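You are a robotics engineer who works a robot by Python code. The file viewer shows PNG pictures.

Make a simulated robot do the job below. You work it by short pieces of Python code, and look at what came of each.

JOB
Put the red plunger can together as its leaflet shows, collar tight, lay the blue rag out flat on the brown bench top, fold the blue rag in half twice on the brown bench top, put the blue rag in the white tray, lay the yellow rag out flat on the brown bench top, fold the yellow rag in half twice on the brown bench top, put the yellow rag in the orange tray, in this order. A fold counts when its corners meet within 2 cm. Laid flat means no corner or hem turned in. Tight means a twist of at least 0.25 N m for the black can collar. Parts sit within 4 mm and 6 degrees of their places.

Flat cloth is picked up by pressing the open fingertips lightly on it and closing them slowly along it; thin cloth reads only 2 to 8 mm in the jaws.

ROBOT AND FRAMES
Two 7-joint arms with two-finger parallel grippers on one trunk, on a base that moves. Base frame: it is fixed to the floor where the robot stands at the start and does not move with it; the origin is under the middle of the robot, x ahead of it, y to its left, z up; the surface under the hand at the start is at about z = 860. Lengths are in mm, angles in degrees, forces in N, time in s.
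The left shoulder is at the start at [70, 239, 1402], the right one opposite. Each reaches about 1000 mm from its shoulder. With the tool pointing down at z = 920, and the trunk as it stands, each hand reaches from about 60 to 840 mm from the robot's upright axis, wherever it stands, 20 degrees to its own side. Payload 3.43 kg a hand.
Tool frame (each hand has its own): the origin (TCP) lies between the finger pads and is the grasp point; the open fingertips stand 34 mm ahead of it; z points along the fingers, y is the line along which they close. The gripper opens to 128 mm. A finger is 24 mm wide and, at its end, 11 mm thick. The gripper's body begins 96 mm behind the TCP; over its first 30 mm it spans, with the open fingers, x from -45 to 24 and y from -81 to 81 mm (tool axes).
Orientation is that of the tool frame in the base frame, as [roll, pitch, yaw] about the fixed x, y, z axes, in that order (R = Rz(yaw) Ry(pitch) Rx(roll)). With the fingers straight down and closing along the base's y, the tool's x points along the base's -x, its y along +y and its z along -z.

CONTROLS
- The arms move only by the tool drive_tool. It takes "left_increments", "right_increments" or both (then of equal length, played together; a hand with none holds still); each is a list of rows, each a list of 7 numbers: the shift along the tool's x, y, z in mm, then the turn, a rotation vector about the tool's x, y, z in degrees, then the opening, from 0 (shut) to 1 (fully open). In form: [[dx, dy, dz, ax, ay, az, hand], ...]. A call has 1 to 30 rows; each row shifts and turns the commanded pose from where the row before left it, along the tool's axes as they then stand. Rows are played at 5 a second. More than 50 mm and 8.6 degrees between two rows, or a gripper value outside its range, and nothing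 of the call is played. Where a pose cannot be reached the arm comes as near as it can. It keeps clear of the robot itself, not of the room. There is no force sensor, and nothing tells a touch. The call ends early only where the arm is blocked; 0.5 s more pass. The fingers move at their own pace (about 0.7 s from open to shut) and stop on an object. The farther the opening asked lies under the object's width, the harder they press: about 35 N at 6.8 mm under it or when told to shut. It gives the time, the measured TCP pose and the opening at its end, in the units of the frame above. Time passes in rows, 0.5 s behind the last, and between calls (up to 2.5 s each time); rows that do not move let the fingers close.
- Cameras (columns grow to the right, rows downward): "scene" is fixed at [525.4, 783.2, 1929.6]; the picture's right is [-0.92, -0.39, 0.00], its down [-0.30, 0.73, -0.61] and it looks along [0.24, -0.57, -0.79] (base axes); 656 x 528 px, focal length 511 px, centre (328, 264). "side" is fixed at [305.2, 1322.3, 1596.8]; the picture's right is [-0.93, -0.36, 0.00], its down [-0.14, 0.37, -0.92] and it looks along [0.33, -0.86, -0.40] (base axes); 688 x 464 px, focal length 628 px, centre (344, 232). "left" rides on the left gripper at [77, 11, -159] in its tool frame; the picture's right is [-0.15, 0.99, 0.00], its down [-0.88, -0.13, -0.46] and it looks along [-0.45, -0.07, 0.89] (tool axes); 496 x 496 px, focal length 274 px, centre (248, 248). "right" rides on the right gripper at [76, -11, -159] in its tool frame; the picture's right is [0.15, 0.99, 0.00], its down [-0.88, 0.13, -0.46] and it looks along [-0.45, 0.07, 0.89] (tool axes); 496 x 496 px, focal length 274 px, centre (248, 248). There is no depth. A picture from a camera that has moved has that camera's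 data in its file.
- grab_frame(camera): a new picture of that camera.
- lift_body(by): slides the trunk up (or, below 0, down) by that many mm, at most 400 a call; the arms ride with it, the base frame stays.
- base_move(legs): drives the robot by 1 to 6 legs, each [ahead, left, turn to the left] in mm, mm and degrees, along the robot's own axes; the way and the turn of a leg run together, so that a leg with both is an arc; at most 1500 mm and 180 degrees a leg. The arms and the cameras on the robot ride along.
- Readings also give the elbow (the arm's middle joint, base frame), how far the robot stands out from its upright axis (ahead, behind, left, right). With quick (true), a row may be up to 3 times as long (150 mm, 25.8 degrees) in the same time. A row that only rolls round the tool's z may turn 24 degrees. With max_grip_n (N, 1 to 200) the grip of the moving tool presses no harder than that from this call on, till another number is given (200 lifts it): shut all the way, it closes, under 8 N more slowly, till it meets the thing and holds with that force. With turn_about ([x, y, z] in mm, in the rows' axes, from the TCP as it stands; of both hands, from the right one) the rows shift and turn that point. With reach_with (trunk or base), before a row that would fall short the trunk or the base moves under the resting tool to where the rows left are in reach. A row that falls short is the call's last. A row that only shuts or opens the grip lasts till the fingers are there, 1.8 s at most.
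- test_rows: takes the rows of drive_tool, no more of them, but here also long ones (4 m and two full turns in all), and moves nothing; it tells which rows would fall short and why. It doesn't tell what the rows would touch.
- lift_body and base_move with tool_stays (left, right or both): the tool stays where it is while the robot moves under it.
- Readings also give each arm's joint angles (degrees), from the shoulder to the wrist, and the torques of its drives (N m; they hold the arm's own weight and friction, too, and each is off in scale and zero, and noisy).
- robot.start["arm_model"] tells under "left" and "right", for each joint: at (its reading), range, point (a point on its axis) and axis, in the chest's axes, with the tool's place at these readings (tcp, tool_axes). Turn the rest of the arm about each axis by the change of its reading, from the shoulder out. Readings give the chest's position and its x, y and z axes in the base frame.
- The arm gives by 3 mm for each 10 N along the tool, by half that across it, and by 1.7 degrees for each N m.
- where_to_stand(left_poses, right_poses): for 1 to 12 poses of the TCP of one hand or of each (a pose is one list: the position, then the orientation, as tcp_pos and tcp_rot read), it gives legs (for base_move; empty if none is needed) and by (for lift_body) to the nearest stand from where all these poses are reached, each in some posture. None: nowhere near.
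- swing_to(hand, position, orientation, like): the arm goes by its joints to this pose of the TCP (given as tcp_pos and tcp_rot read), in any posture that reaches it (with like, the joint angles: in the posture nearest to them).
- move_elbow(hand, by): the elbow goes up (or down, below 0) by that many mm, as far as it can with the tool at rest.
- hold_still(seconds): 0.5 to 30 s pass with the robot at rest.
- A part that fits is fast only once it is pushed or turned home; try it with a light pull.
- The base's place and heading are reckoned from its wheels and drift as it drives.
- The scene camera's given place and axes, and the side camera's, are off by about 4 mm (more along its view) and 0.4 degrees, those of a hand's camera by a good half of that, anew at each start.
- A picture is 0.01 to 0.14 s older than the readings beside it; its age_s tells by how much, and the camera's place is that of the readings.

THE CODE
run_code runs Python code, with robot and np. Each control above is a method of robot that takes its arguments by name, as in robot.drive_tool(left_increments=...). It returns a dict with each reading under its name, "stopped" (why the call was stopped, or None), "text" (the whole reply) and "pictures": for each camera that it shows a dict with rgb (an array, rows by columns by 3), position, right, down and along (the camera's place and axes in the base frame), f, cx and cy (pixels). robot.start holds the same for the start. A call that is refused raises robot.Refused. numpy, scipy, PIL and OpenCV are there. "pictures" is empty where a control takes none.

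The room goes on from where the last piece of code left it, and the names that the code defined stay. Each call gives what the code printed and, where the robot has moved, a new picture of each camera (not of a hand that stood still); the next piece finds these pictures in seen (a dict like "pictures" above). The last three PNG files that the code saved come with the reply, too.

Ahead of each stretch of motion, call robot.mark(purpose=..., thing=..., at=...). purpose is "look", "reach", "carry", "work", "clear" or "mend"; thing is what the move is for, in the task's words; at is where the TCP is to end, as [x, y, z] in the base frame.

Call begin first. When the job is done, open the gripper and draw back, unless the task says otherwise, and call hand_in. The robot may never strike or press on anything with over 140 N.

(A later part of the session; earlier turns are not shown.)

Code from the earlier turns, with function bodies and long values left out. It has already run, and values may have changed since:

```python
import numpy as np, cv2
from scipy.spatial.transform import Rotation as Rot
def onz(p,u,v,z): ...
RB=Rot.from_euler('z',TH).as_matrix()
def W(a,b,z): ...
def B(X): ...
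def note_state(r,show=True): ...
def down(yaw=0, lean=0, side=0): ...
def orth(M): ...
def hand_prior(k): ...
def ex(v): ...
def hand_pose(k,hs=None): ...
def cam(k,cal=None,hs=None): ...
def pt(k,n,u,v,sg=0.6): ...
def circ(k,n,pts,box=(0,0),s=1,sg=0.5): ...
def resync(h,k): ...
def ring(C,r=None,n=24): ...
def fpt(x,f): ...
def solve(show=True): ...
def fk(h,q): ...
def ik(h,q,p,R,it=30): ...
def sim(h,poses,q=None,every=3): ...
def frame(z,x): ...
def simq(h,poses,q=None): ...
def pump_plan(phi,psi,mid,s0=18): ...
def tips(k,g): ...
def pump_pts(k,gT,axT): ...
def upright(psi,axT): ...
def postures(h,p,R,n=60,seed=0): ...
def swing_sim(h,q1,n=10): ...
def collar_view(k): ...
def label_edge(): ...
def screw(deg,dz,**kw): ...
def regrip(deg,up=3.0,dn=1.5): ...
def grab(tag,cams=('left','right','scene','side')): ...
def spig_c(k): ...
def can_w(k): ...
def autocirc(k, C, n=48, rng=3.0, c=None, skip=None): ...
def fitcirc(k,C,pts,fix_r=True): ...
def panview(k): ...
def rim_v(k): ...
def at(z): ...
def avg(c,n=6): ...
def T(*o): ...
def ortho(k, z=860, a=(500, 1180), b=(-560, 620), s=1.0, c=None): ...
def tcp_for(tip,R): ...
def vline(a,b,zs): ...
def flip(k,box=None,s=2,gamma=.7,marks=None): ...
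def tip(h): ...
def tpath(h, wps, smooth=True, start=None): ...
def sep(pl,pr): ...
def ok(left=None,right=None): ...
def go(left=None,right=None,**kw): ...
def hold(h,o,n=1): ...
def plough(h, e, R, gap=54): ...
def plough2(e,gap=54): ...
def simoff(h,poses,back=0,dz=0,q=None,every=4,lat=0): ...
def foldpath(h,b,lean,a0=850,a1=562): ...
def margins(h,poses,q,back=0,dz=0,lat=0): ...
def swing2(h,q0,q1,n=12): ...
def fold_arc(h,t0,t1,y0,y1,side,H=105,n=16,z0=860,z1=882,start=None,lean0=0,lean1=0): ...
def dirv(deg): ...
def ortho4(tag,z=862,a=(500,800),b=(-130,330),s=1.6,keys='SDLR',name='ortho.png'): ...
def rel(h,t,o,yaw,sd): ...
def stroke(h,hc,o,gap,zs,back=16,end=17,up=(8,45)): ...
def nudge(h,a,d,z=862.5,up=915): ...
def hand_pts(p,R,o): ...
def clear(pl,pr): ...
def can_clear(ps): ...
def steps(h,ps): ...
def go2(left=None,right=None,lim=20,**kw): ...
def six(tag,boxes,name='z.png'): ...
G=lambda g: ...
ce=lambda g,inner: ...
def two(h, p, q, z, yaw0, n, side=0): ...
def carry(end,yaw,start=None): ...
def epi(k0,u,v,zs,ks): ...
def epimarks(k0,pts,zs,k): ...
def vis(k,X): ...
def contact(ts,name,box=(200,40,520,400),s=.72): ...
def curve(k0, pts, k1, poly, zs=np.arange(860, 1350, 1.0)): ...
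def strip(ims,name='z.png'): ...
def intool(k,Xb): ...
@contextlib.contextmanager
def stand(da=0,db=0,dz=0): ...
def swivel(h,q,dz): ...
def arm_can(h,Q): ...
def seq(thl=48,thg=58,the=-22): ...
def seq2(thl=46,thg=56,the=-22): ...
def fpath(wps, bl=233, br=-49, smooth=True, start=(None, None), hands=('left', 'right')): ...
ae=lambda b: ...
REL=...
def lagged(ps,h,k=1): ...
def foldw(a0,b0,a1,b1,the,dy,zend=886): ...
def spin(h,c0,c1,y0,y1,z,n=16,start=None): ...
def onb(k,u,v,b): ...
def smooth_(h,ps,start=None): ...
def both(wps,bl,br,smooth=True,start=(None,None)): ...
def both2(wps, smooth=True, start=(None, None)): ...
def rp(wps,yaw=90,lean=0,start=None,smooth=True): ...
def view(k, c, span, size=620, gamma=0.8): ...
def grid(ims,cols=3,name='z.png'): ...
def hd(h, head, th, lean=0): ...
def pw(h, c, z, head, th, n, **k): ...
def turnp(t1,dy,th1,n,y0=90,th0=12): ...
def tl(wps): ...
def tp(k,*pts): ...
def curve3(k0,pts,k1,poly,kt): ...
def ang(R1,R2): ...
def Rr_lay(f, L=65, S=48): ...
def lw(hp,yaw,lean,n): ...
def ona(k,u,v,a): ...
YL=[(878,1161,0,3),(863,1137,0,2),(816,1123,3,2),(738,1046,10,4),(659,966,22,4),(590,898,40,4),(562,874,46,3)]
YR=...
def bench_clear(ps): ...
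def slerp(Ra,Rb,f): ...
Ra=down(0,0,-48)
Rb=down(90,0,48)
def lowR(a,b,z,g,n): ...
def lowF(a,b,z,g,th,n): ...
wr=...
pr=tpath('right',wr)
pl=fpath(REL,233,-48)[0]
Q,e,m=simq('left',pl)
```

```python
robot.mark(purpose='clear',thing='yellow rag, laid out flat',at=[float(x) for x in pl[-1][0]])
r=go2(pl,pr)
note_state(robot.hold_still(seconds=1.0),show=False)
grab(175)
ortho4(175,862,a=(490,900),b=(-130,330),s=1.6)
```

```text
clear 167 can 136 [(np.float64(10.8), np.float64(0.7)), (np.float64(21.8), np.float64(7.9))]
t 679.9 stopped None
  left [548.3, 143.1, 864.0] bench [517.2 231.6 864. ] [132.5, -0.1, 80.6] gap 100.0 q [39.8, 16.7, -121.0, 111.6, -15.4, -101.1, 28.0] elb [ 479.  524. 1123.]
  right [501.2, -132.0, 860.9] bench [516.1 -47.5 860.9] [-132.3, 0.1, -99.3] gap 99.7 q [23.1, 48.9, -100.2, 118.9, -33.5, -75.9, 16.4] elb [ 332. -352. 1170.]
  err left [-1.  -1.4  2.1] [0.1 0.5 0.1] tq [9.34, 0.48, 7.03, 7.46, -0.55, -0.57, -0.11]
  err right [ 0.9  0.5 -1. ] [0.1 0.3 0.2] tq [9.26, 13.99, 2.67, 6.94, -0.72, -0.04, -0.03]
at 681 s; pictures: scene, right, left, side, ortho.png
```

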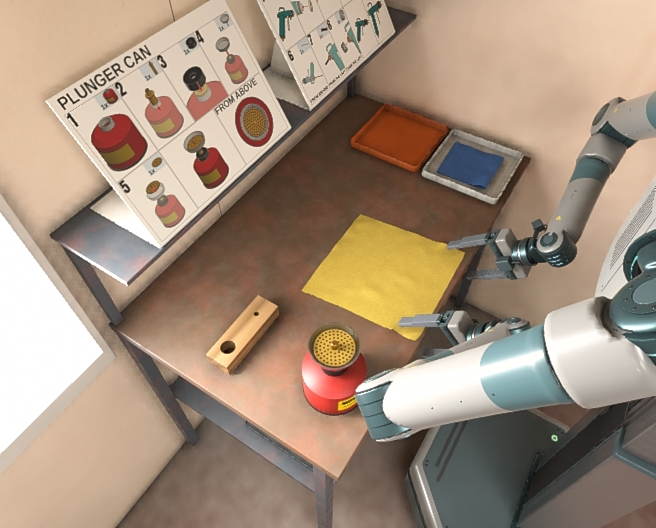

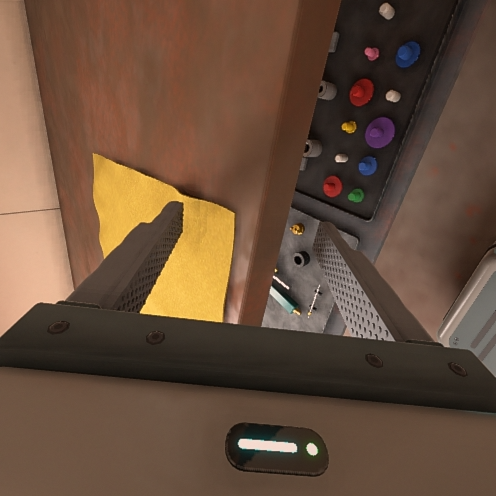

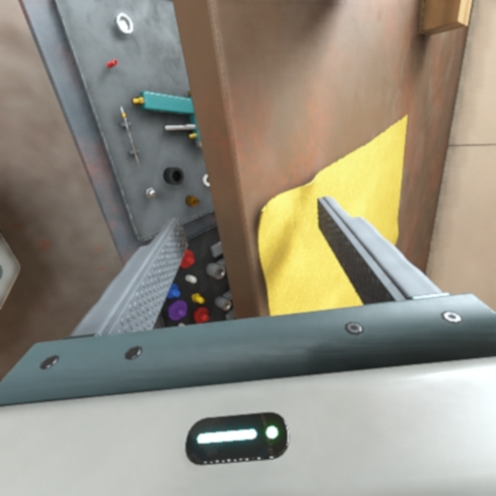

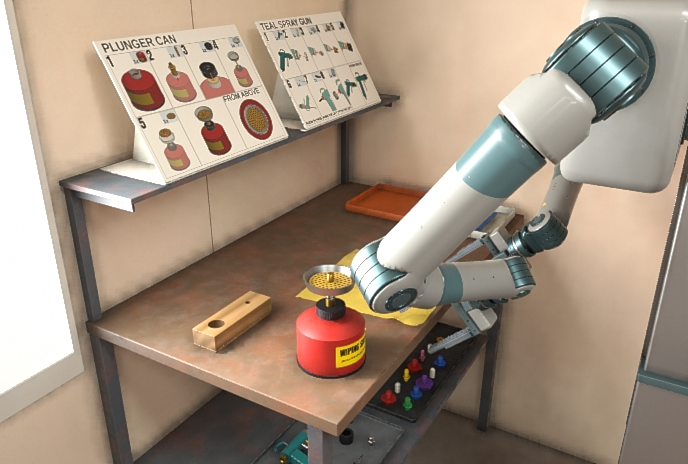

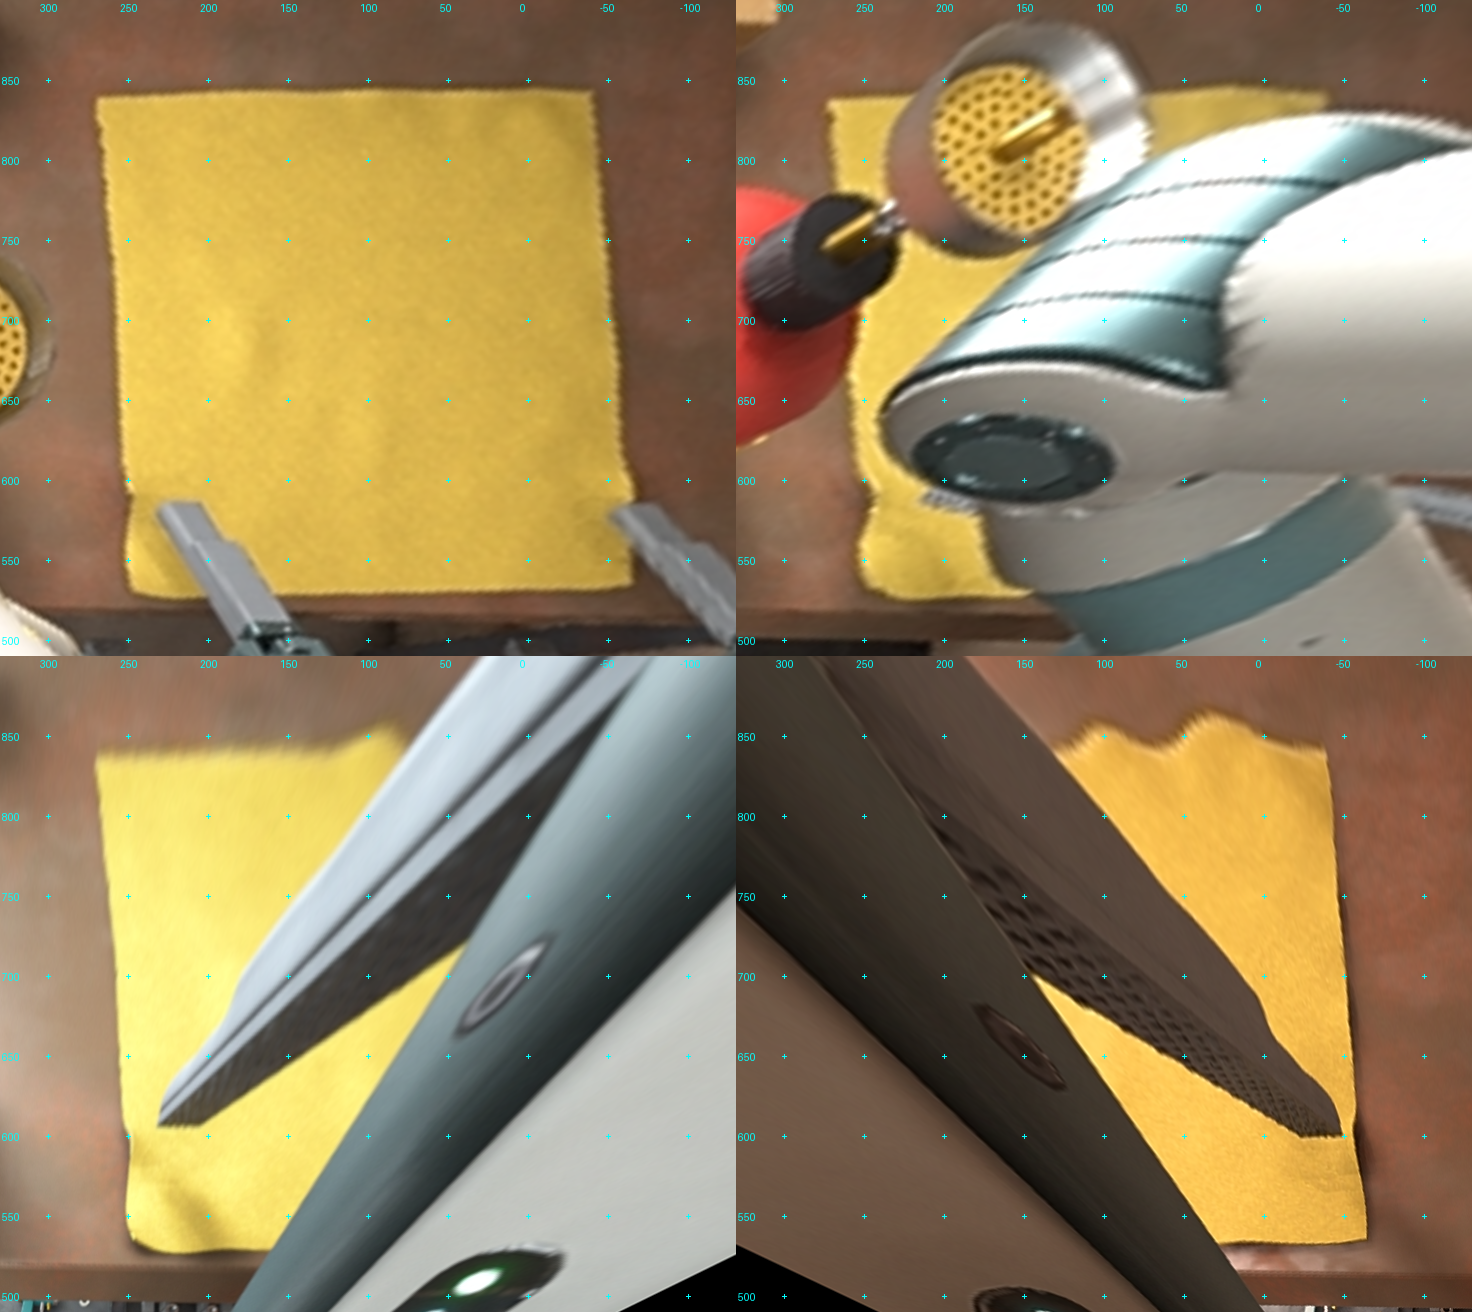

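```python
grid([view('L175',(545,240,862),110),view('S175',(545,240,862),110),view('D175',(545,240,862),110),view('R175',(550,-55,862),110),view('S175',(550,-55,862),110),view('R175',(830,0,862),200)],3,'z.png')
six(175,[('L',(240,160,340,260)),('D',(380,290,450,340)),('S',(385,305,445,355))],'z2.png')
```

```text
at 681 s; pictures: z.png, z2.png
```

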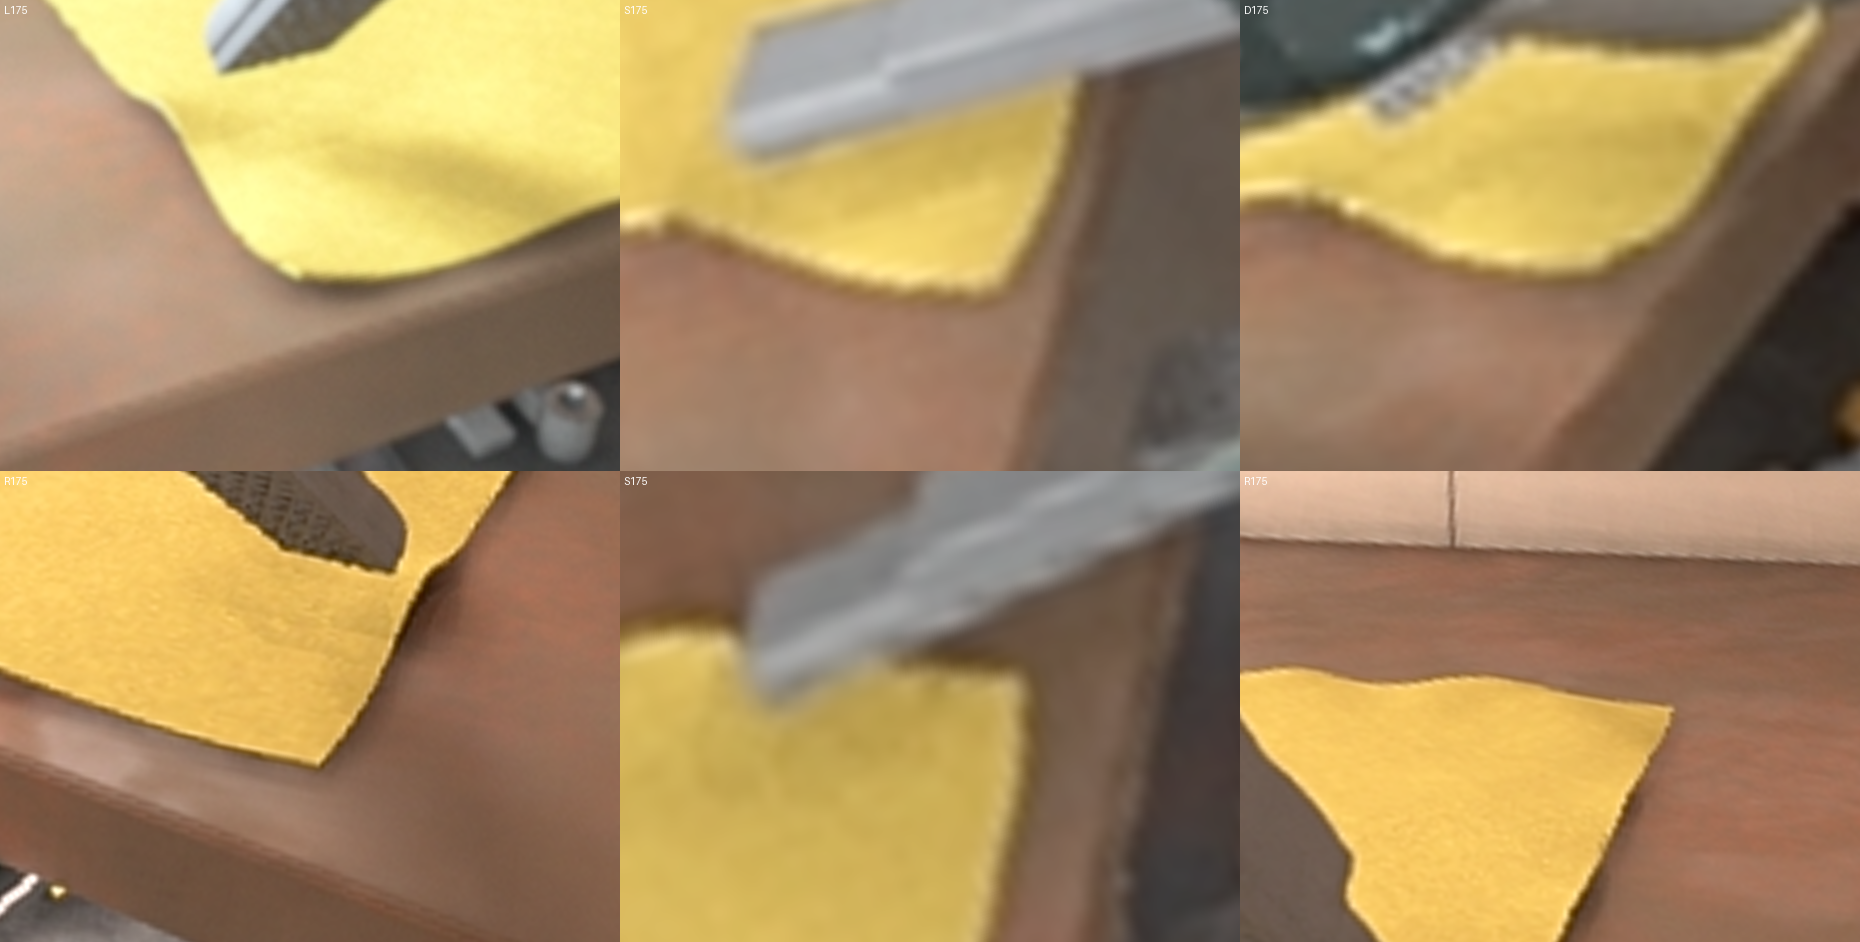

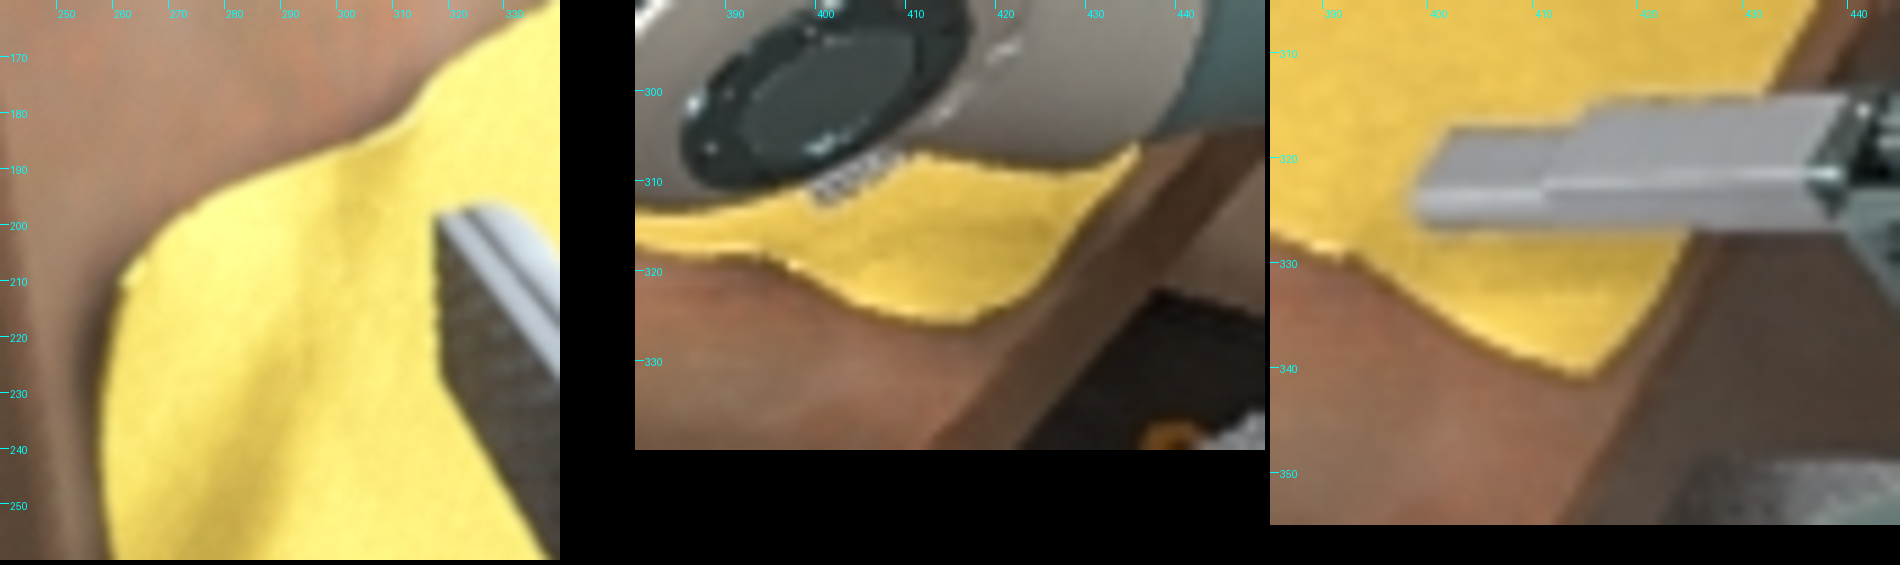

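```python
print('NL',T(('L175',261.5,211.5),('S175',415.3,340.7)),T(('L175',261.5,211.5),('D175',415,325.5)),T(('S175',415.3,340.7),('D175',415,325.5)))
six(175,[('R',(200,180,260,240)),('S',(440,230,490,270)),('R',(70,130,130,190)),('S',(340,200,390,240)),('L',(380,95,430,145)),('S',(285,270,335,310))],'z2.png')
pts=[(261.5,211.5),(258,235),(260,258),(275,196),(295,187),(310,181),(318,173)]
for u,v in pts: print((u,v),B(onz(cam('L175'),u,v,860)),B(onz(cam('L175'),u,v,870)))
```

```text
NL (array([530.5, 249. , 865.9]), [0.6, 0.6]) (array([538.8, 244.5, 859.3]), [0.5, 0.5]) (array([533.1, 250.9, 865.5]), [3.1, 3.1])
(261.5, 211.5) [537.3 245.2 860. ] [526.4 250.4 870. ]
(258, 235) [530.6 230.6 860. ] [520.3 237.  870. ]
(260, 258) [529.3 213.1 860. ] [519.  221.1 870. ]
(275, 196) [553.2 251.  860. ] [541.  255.7 870. ]
(295, 187) [578.  250.2 860. ] [563.7 255.  870. ]
(310, 181) [599.3 248.9 860. ] [583.2 253.8 870. ]
(318, 173) [612.1 252.1 860. ] [594.9 256.7 870. ]
at 681 s; pictures: z2.png
```

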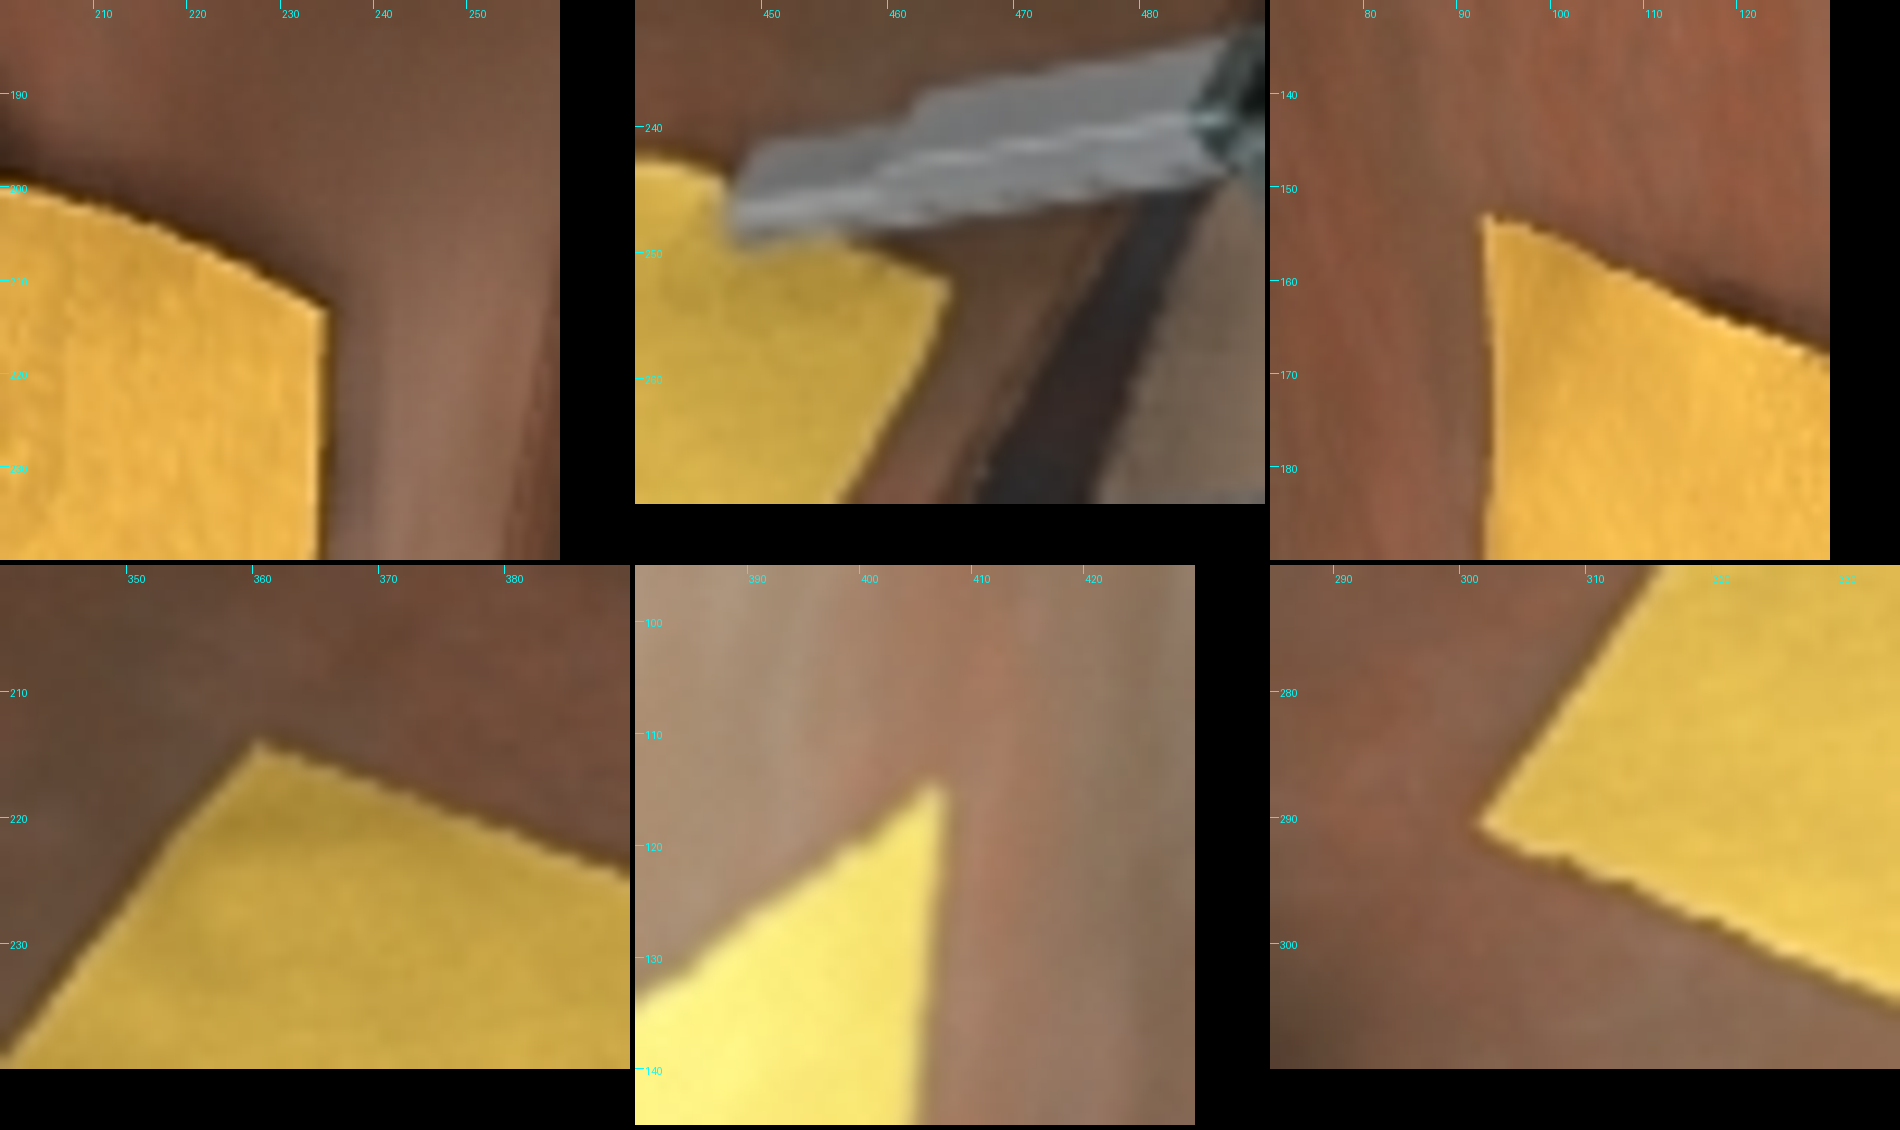

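```python
NL=T(('L175',261.5,211.5),('S175',415.3,340.7))[0];NR=T(('R175',235,213.3),('S175',465,252.5))[0];FR=T(('R175',92.7,153),('S175',360.5,213.8))[0];FL=T(('L175',407.3,114.5),('S175',301.5,290.5))[0]
print(NL,NR,FR,FL,[np.linalg.norm(x-y).round() for x,y in((NL,NR),(NR,FR),(FR,FL),(FL,NL),(NL,FR),(NR,FL))])
import linecache
ks=[k for k in linecache.cache.keys() if 'fpath' in ''.join(linecache.cache[k][2] if len(linecache.cache[k])>2 else [])]
print(len(ks),ks[:50])
```

```text
[530.5 249.  865.9] [535.1 -64.3 862.5] [842.6 -38.9 862.4] [839.3 269.8 861.5] [np.float64(313.0), np.float64(309.0), np.float64(309.0), np.float64(310.0), np.float64(425.0), np.float64(452.0)]
20 ['code255', 'code256', 'code257', 'code258', 'code260', 'code261', 'code265', 'code270', 'code271', 'code272', 'code276', 'code284', 'code285', 'code293', 'code296', 'code297', 'code315', 'code318', 'code324', 'code328']
at 681 s; pictures: none, as the robot has not moved
```

```python
robot.mark(purpose='reach',thing='yellow rag near corners',at=[float(x) for x in W(490,92,880)])
DR=[('u',(564,567),863,92,48,2),('u',(564,567),858,92,48,2),('u',(528,522),858,48,48,8)]
pl,pr=fpath(DR,236,-49)
pl=lagged(pl,'left');pr=lagged(pr,'right')
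print([round(p[2]*128) for p in pl])
for h,p in(('left',pl),('right',pr)):
    Q,e,m=simq(h,p);print(h,e,m,arm_can(h,Q))
r=go2(pl,pr)
grab(176)
ortho4(176,z=860,a=(460,900),b=(-130,330),s=1.5)
six(176,[('L',(150,100,400,320)),('R',(100,100,350,320)),('D',(380,240,500,360))])
```

```text
[100, 96, 92, 92, 92, 86, 81, 76, 70, 64, 59, 54, 48, 48]
left 0.07071853538515971 [103.  40.  24.  31. 146.  11. 142.] 87
right 0.04391301704499659 [ 86.  71.  46.  24. 127.  36. 154.] 464
clear 169 can 136 [(np.float64(7.4), np.float64(0.0)), (np.float64(5.6), np.float64(0.0))]
t 684.1 stopped None
  left [517.1, 151.2, 866.5] bench [485.1 234.5 866.5] [131.5, 0.0, 80.7] gap 48.2 q [35.2, 17.4, -120.1, 112.8, -20.6, -104.0, 26.0] elb [ 451.  530. 1108.]
  right [466.9, -128.4, 865.1] bench [481.7 -49.6 865.1] [-131.1, 0.0, -99.4] gap 48.6 q [20.1, 49.2, -102.0, 120.5, -38.5, -79.2, 17.8] elb [ 316. -353. 1168.]
  err left [-1.6 -1.5  3.6] [ 0.  -0.5  0.2] tq [6.14, 2.02, 5.16, 7.35, 0.39, 0.12, -0.15]
  err right [ 1.  -0.6  2.2] [ 0.  -0.9  0.1] tq [3.49, 14.99, -0.85, 5.26, 0.74, 0.45, -0.08]
at 685 s; pictures: scene, right, left, side, ortho.png, z.png
```

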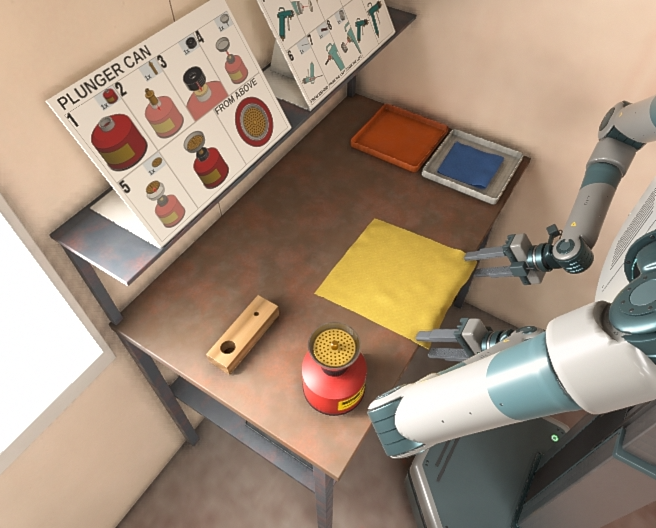

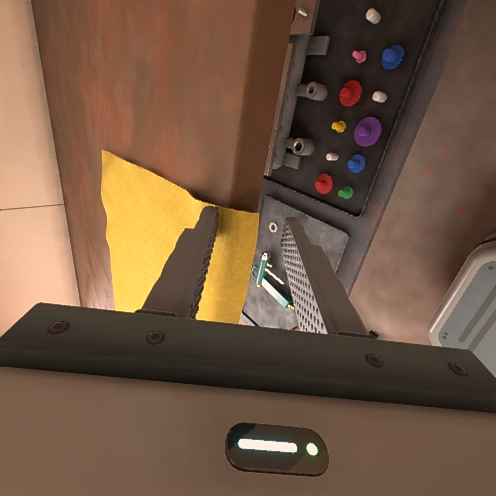

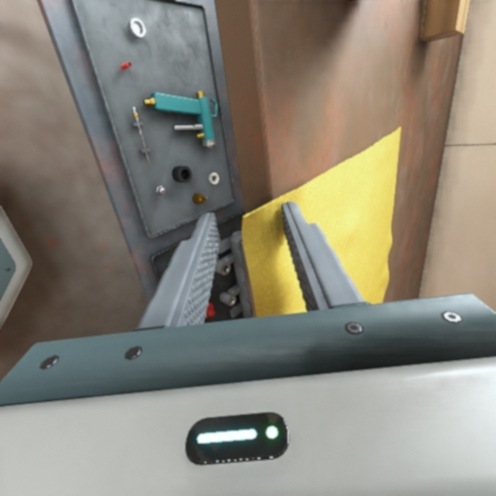

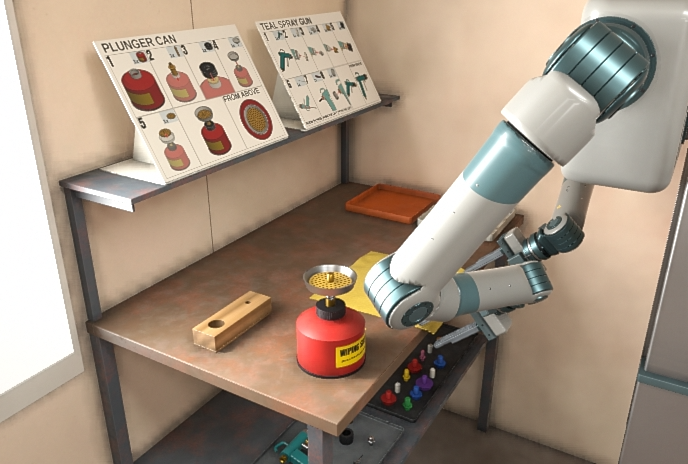

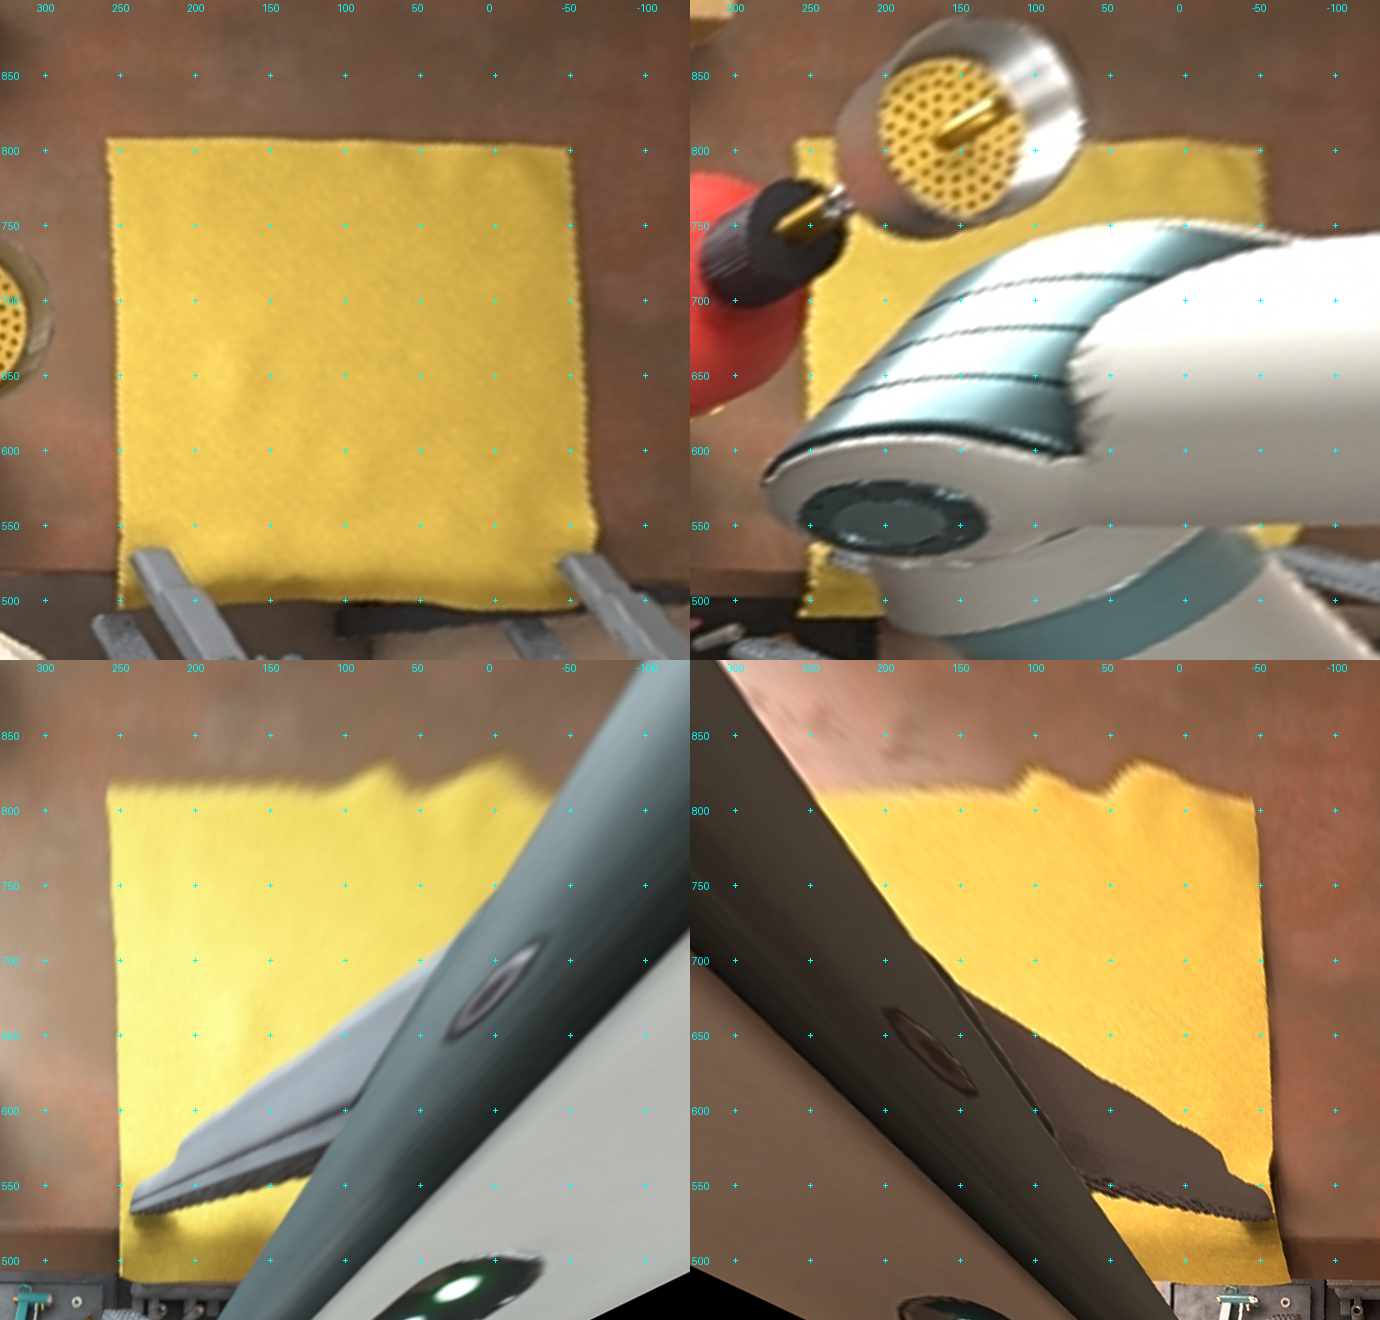

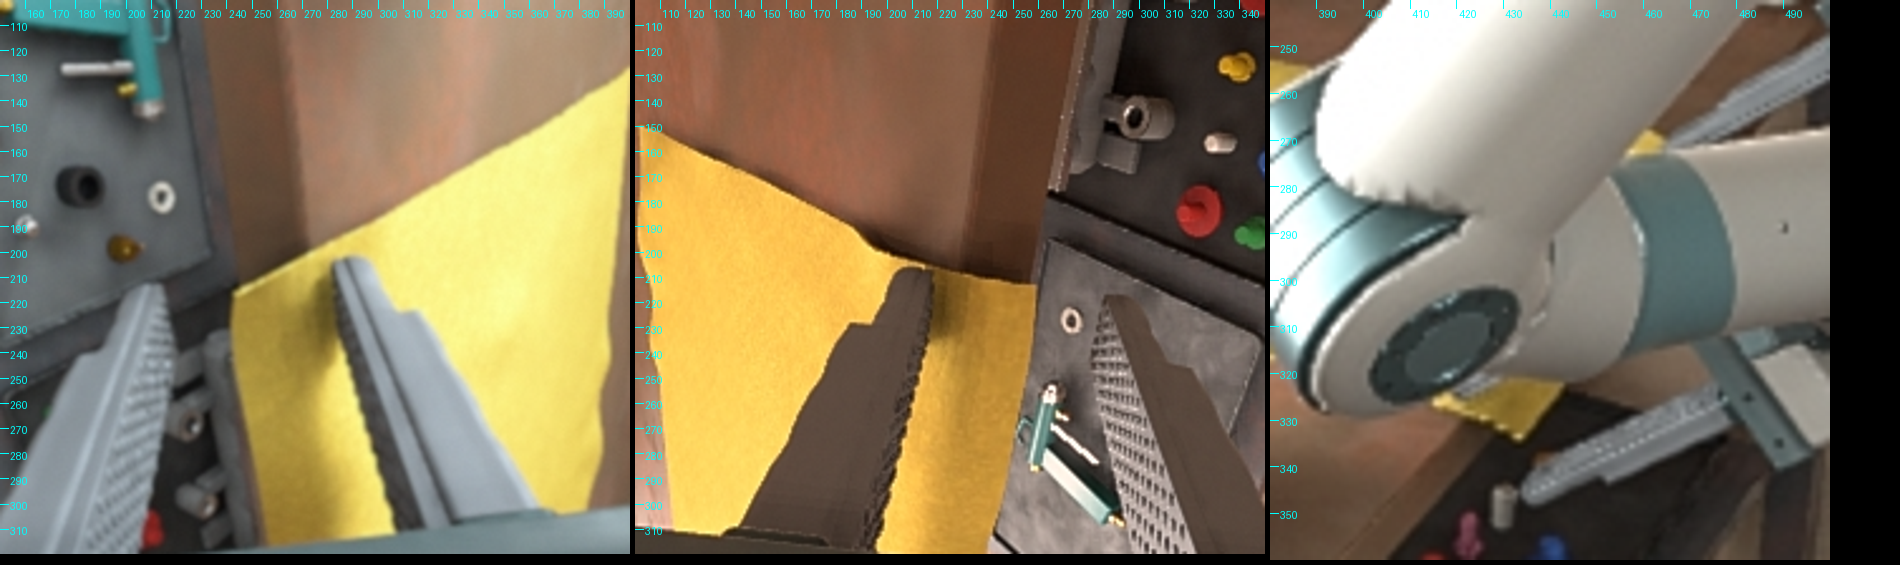

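```python
SC=[('u',(530,524),867,52,49,1),('l',(516,510),820,60,54,3),('l',(516,510),832,54,54,1),('l',(513,507),847,42,54,2),('l',(516,510),863,30,54,2),('l',(515,509),872,30,54,2)]
pl,pr=fpath(SC,236.5,-48.5)
pl=lagged(pl,'left');pr=lagged(pr,'right')
print([round(p[2]*128) for p in pl])
for h,p in(('left',pl),('right',pr)):
    Q,e,m=simq(h,p);print(h,e,m,arm_can(h,Q))
r=go2(pl,pr)
grab(177)
six(177,[('L',(190,160,320,330)),('R',(190,160,320,330)),('S',(400,230,510,370))])
```

```text
[48, 52, 55, 57, 60, 54, 48, 42, 36, 30, 30, 30, 30]
left 0.12720200549646976 [102.  40.  26.  27. 138.   7. 145.] 103
right 0.15325528070417455 [ 86.  71.  45.  20. 121.  32. 152.] 481
clear 172 can 141 [(np.float64(7.7), np.float64(1.7)), (np.float64(7.7), np.float64(1.7))]
t 687.4 stopped None
  left [527.1, 150.7, 906.0] bench [495.  235.6 906. ] [126.4, -0.2, 80.8] gap 30.4 q [26.5, 21.6, -108.2, 117.0, -33.3, -103.6, 11.9] elb [ 395.  557. 1083.]
  right [476.5, -128.4, 904.3] bench [491.2 -48.  904.3] [-126.1, -0.2, -99.4] gap 29.5 q [19.6, 50.7, -101.2, 124.8, -43.3, -82.4, 16.1] elb [ 312. -360. 1174.]
  err left [-1.3 -0.9  1.9] [0.2 0.4 0.3] tq [6.43, 2.09, 5.72, 8.84, -0.73, -0.3, -0.16]
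  err right [0.8 0.5 0.2] [-0.2  0.1  0.1] tq [7.19, 15.31, 1.05, 7.36, -0.88, -0.24, -0.12]
at 687 s; pictures: scene, right, left, side, z.png
```

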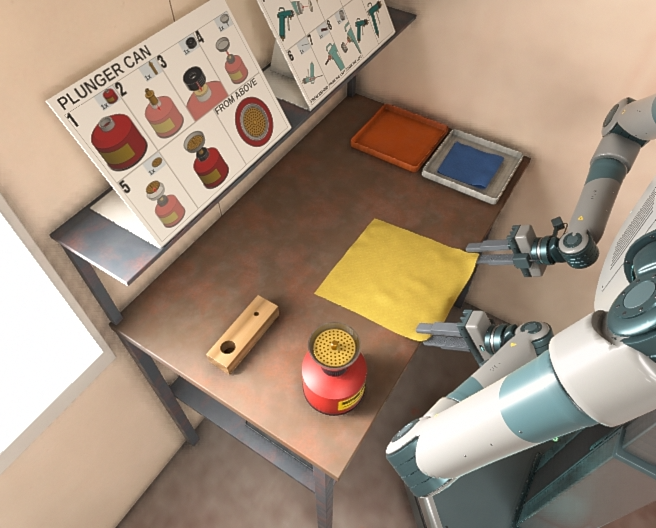

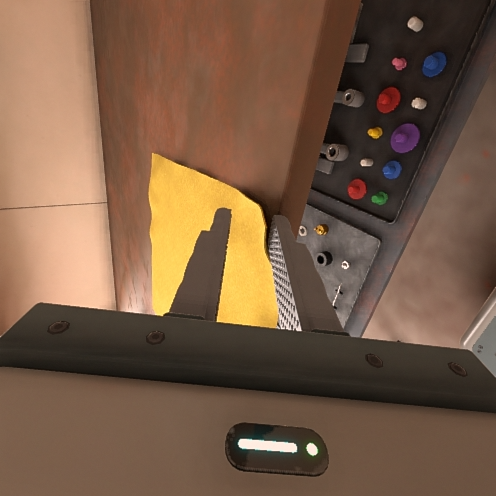

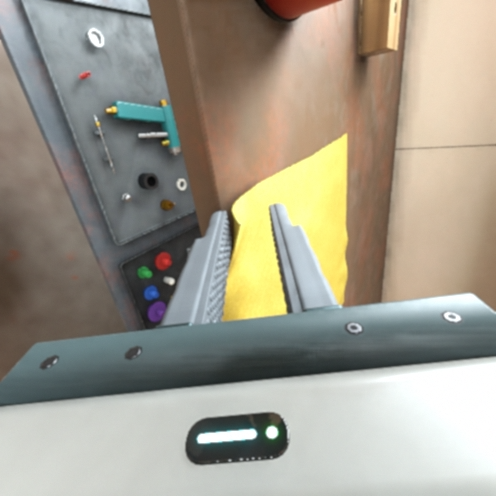

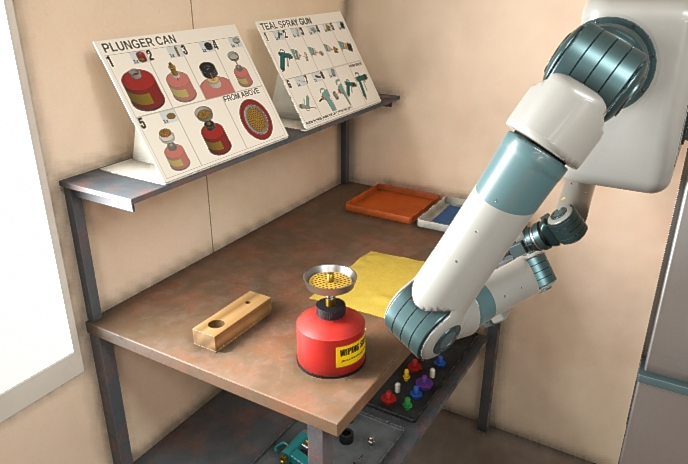

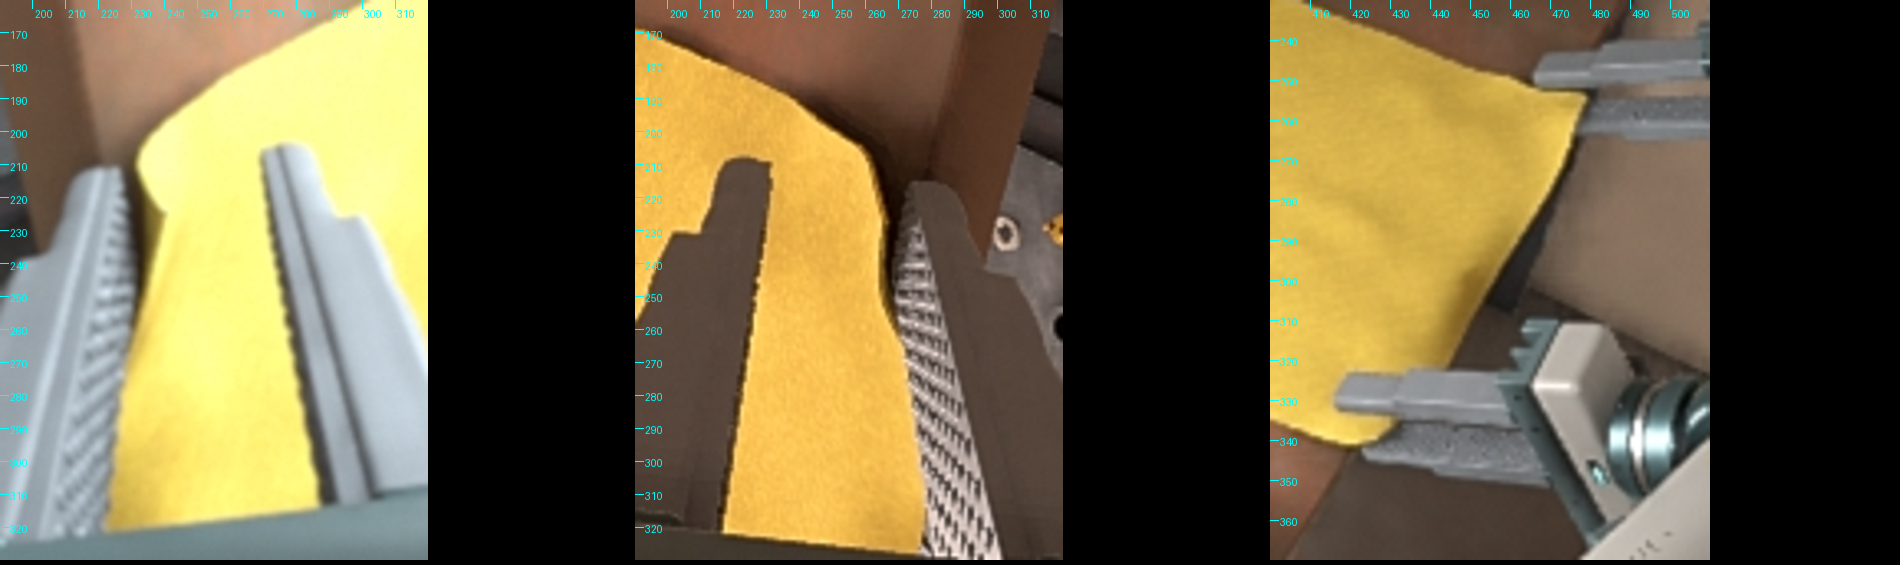

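```python
X,e=T(('L177',240.5,224.5),('S177',432,336));print(X,e,intool('L177',X))
for uv in[(266,229),(264,245),(265,250)]:
    X,e=T(('R177',*uv),('S177',479.5,253));print(X,e,intool('R177',X))
six(177,[('R',(240,190,300,280)),('S',(460,235,500,275)),('S',(410,320,450,355))])
```

```text
[498.5 242.7 899.9] [4.1, 4.1] [  6.7  -3.1 -27.7]
[497.8 -57.8 889.8] [1.1, 1.1] [  8.5   8.1 -19.2]
[494.7 -50.3 895.4] [4.2, 4.2] [  1.1   5.3 -25. ]
[493.4 -48.3 896.4] [5.5, 5.5] [ -0.9   5.3 -26.7]
at 687 s; pictures: z.png
```

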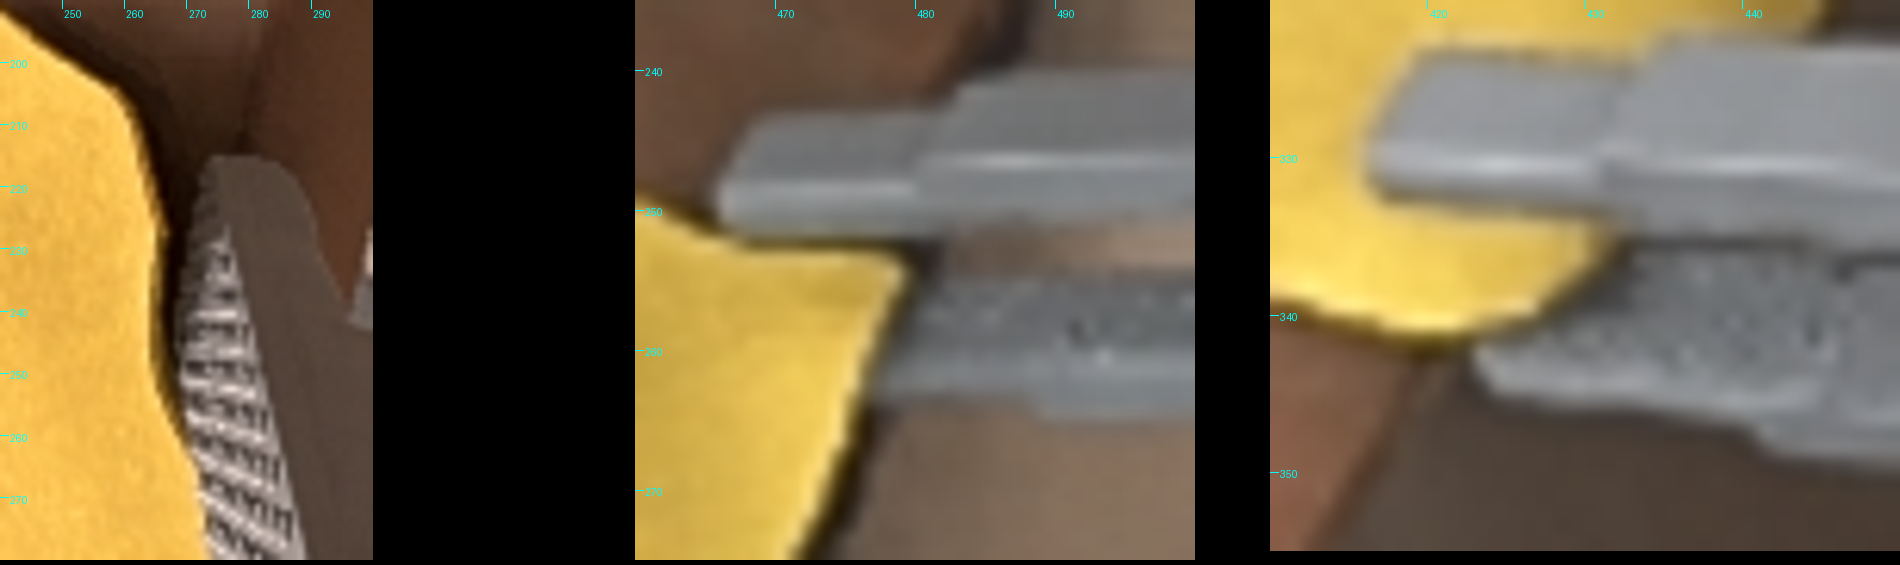

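```python
pl,pr=fpath([('l',(516,511),871.5,14,54,2),('l',(517,513),871,0,54,2)],236.5,-48.5)
r=go2(lagged(pl,'left'),lagged(pr,'right'))
grab(178)
six(178,[('L',(200,170,300,290)),('R',(200,170,300,290)),('S',(400,230,510,370))])
ortho4(178,z=861,a=(460,860),b=(-130,330),s=1.9,keys='SR')
```

```text
clear 172 can 148 [(np.float64(3.9), np.float64(0.0)), (np.float64(3.7), np.float64(0.0))]
t 688.8 stopped None
  left [522.0, 152.5, 893.3] bench [489.7 236.6 893.3] [126.4, -0.3, 80.9] gap 1.8 q [25.4, 21.4, -108.6, 115.1, -34.2, -102.8, 12.9] elb [ 388.  556. 1082.]
  right [471.3, -129.1, 892.1] bench [486.1 -49.5 892.1] [-126.1, 0.2, -99.5] gap 2.0 q [19.7, 49.9, -102.5, 122.7, -43.9, -82.2, 17.9] elb [ 310. -356. 1172.]
  err left [-0.3  0.1  1.7] [0.3 0.4 0.4] tq [6.02, 2.12, 5.19, 8.38, -0.66, -0.32, -0.11]
  err right [ 0.2 -1.   0.5] [0.2 0.1 0. ] tq [6.52, 14.12, 1.37, 6.81, -0.91, 0.02, -0.04]
at 689 s; pictures: scene, right, left, side, z.png, ortho.png
```

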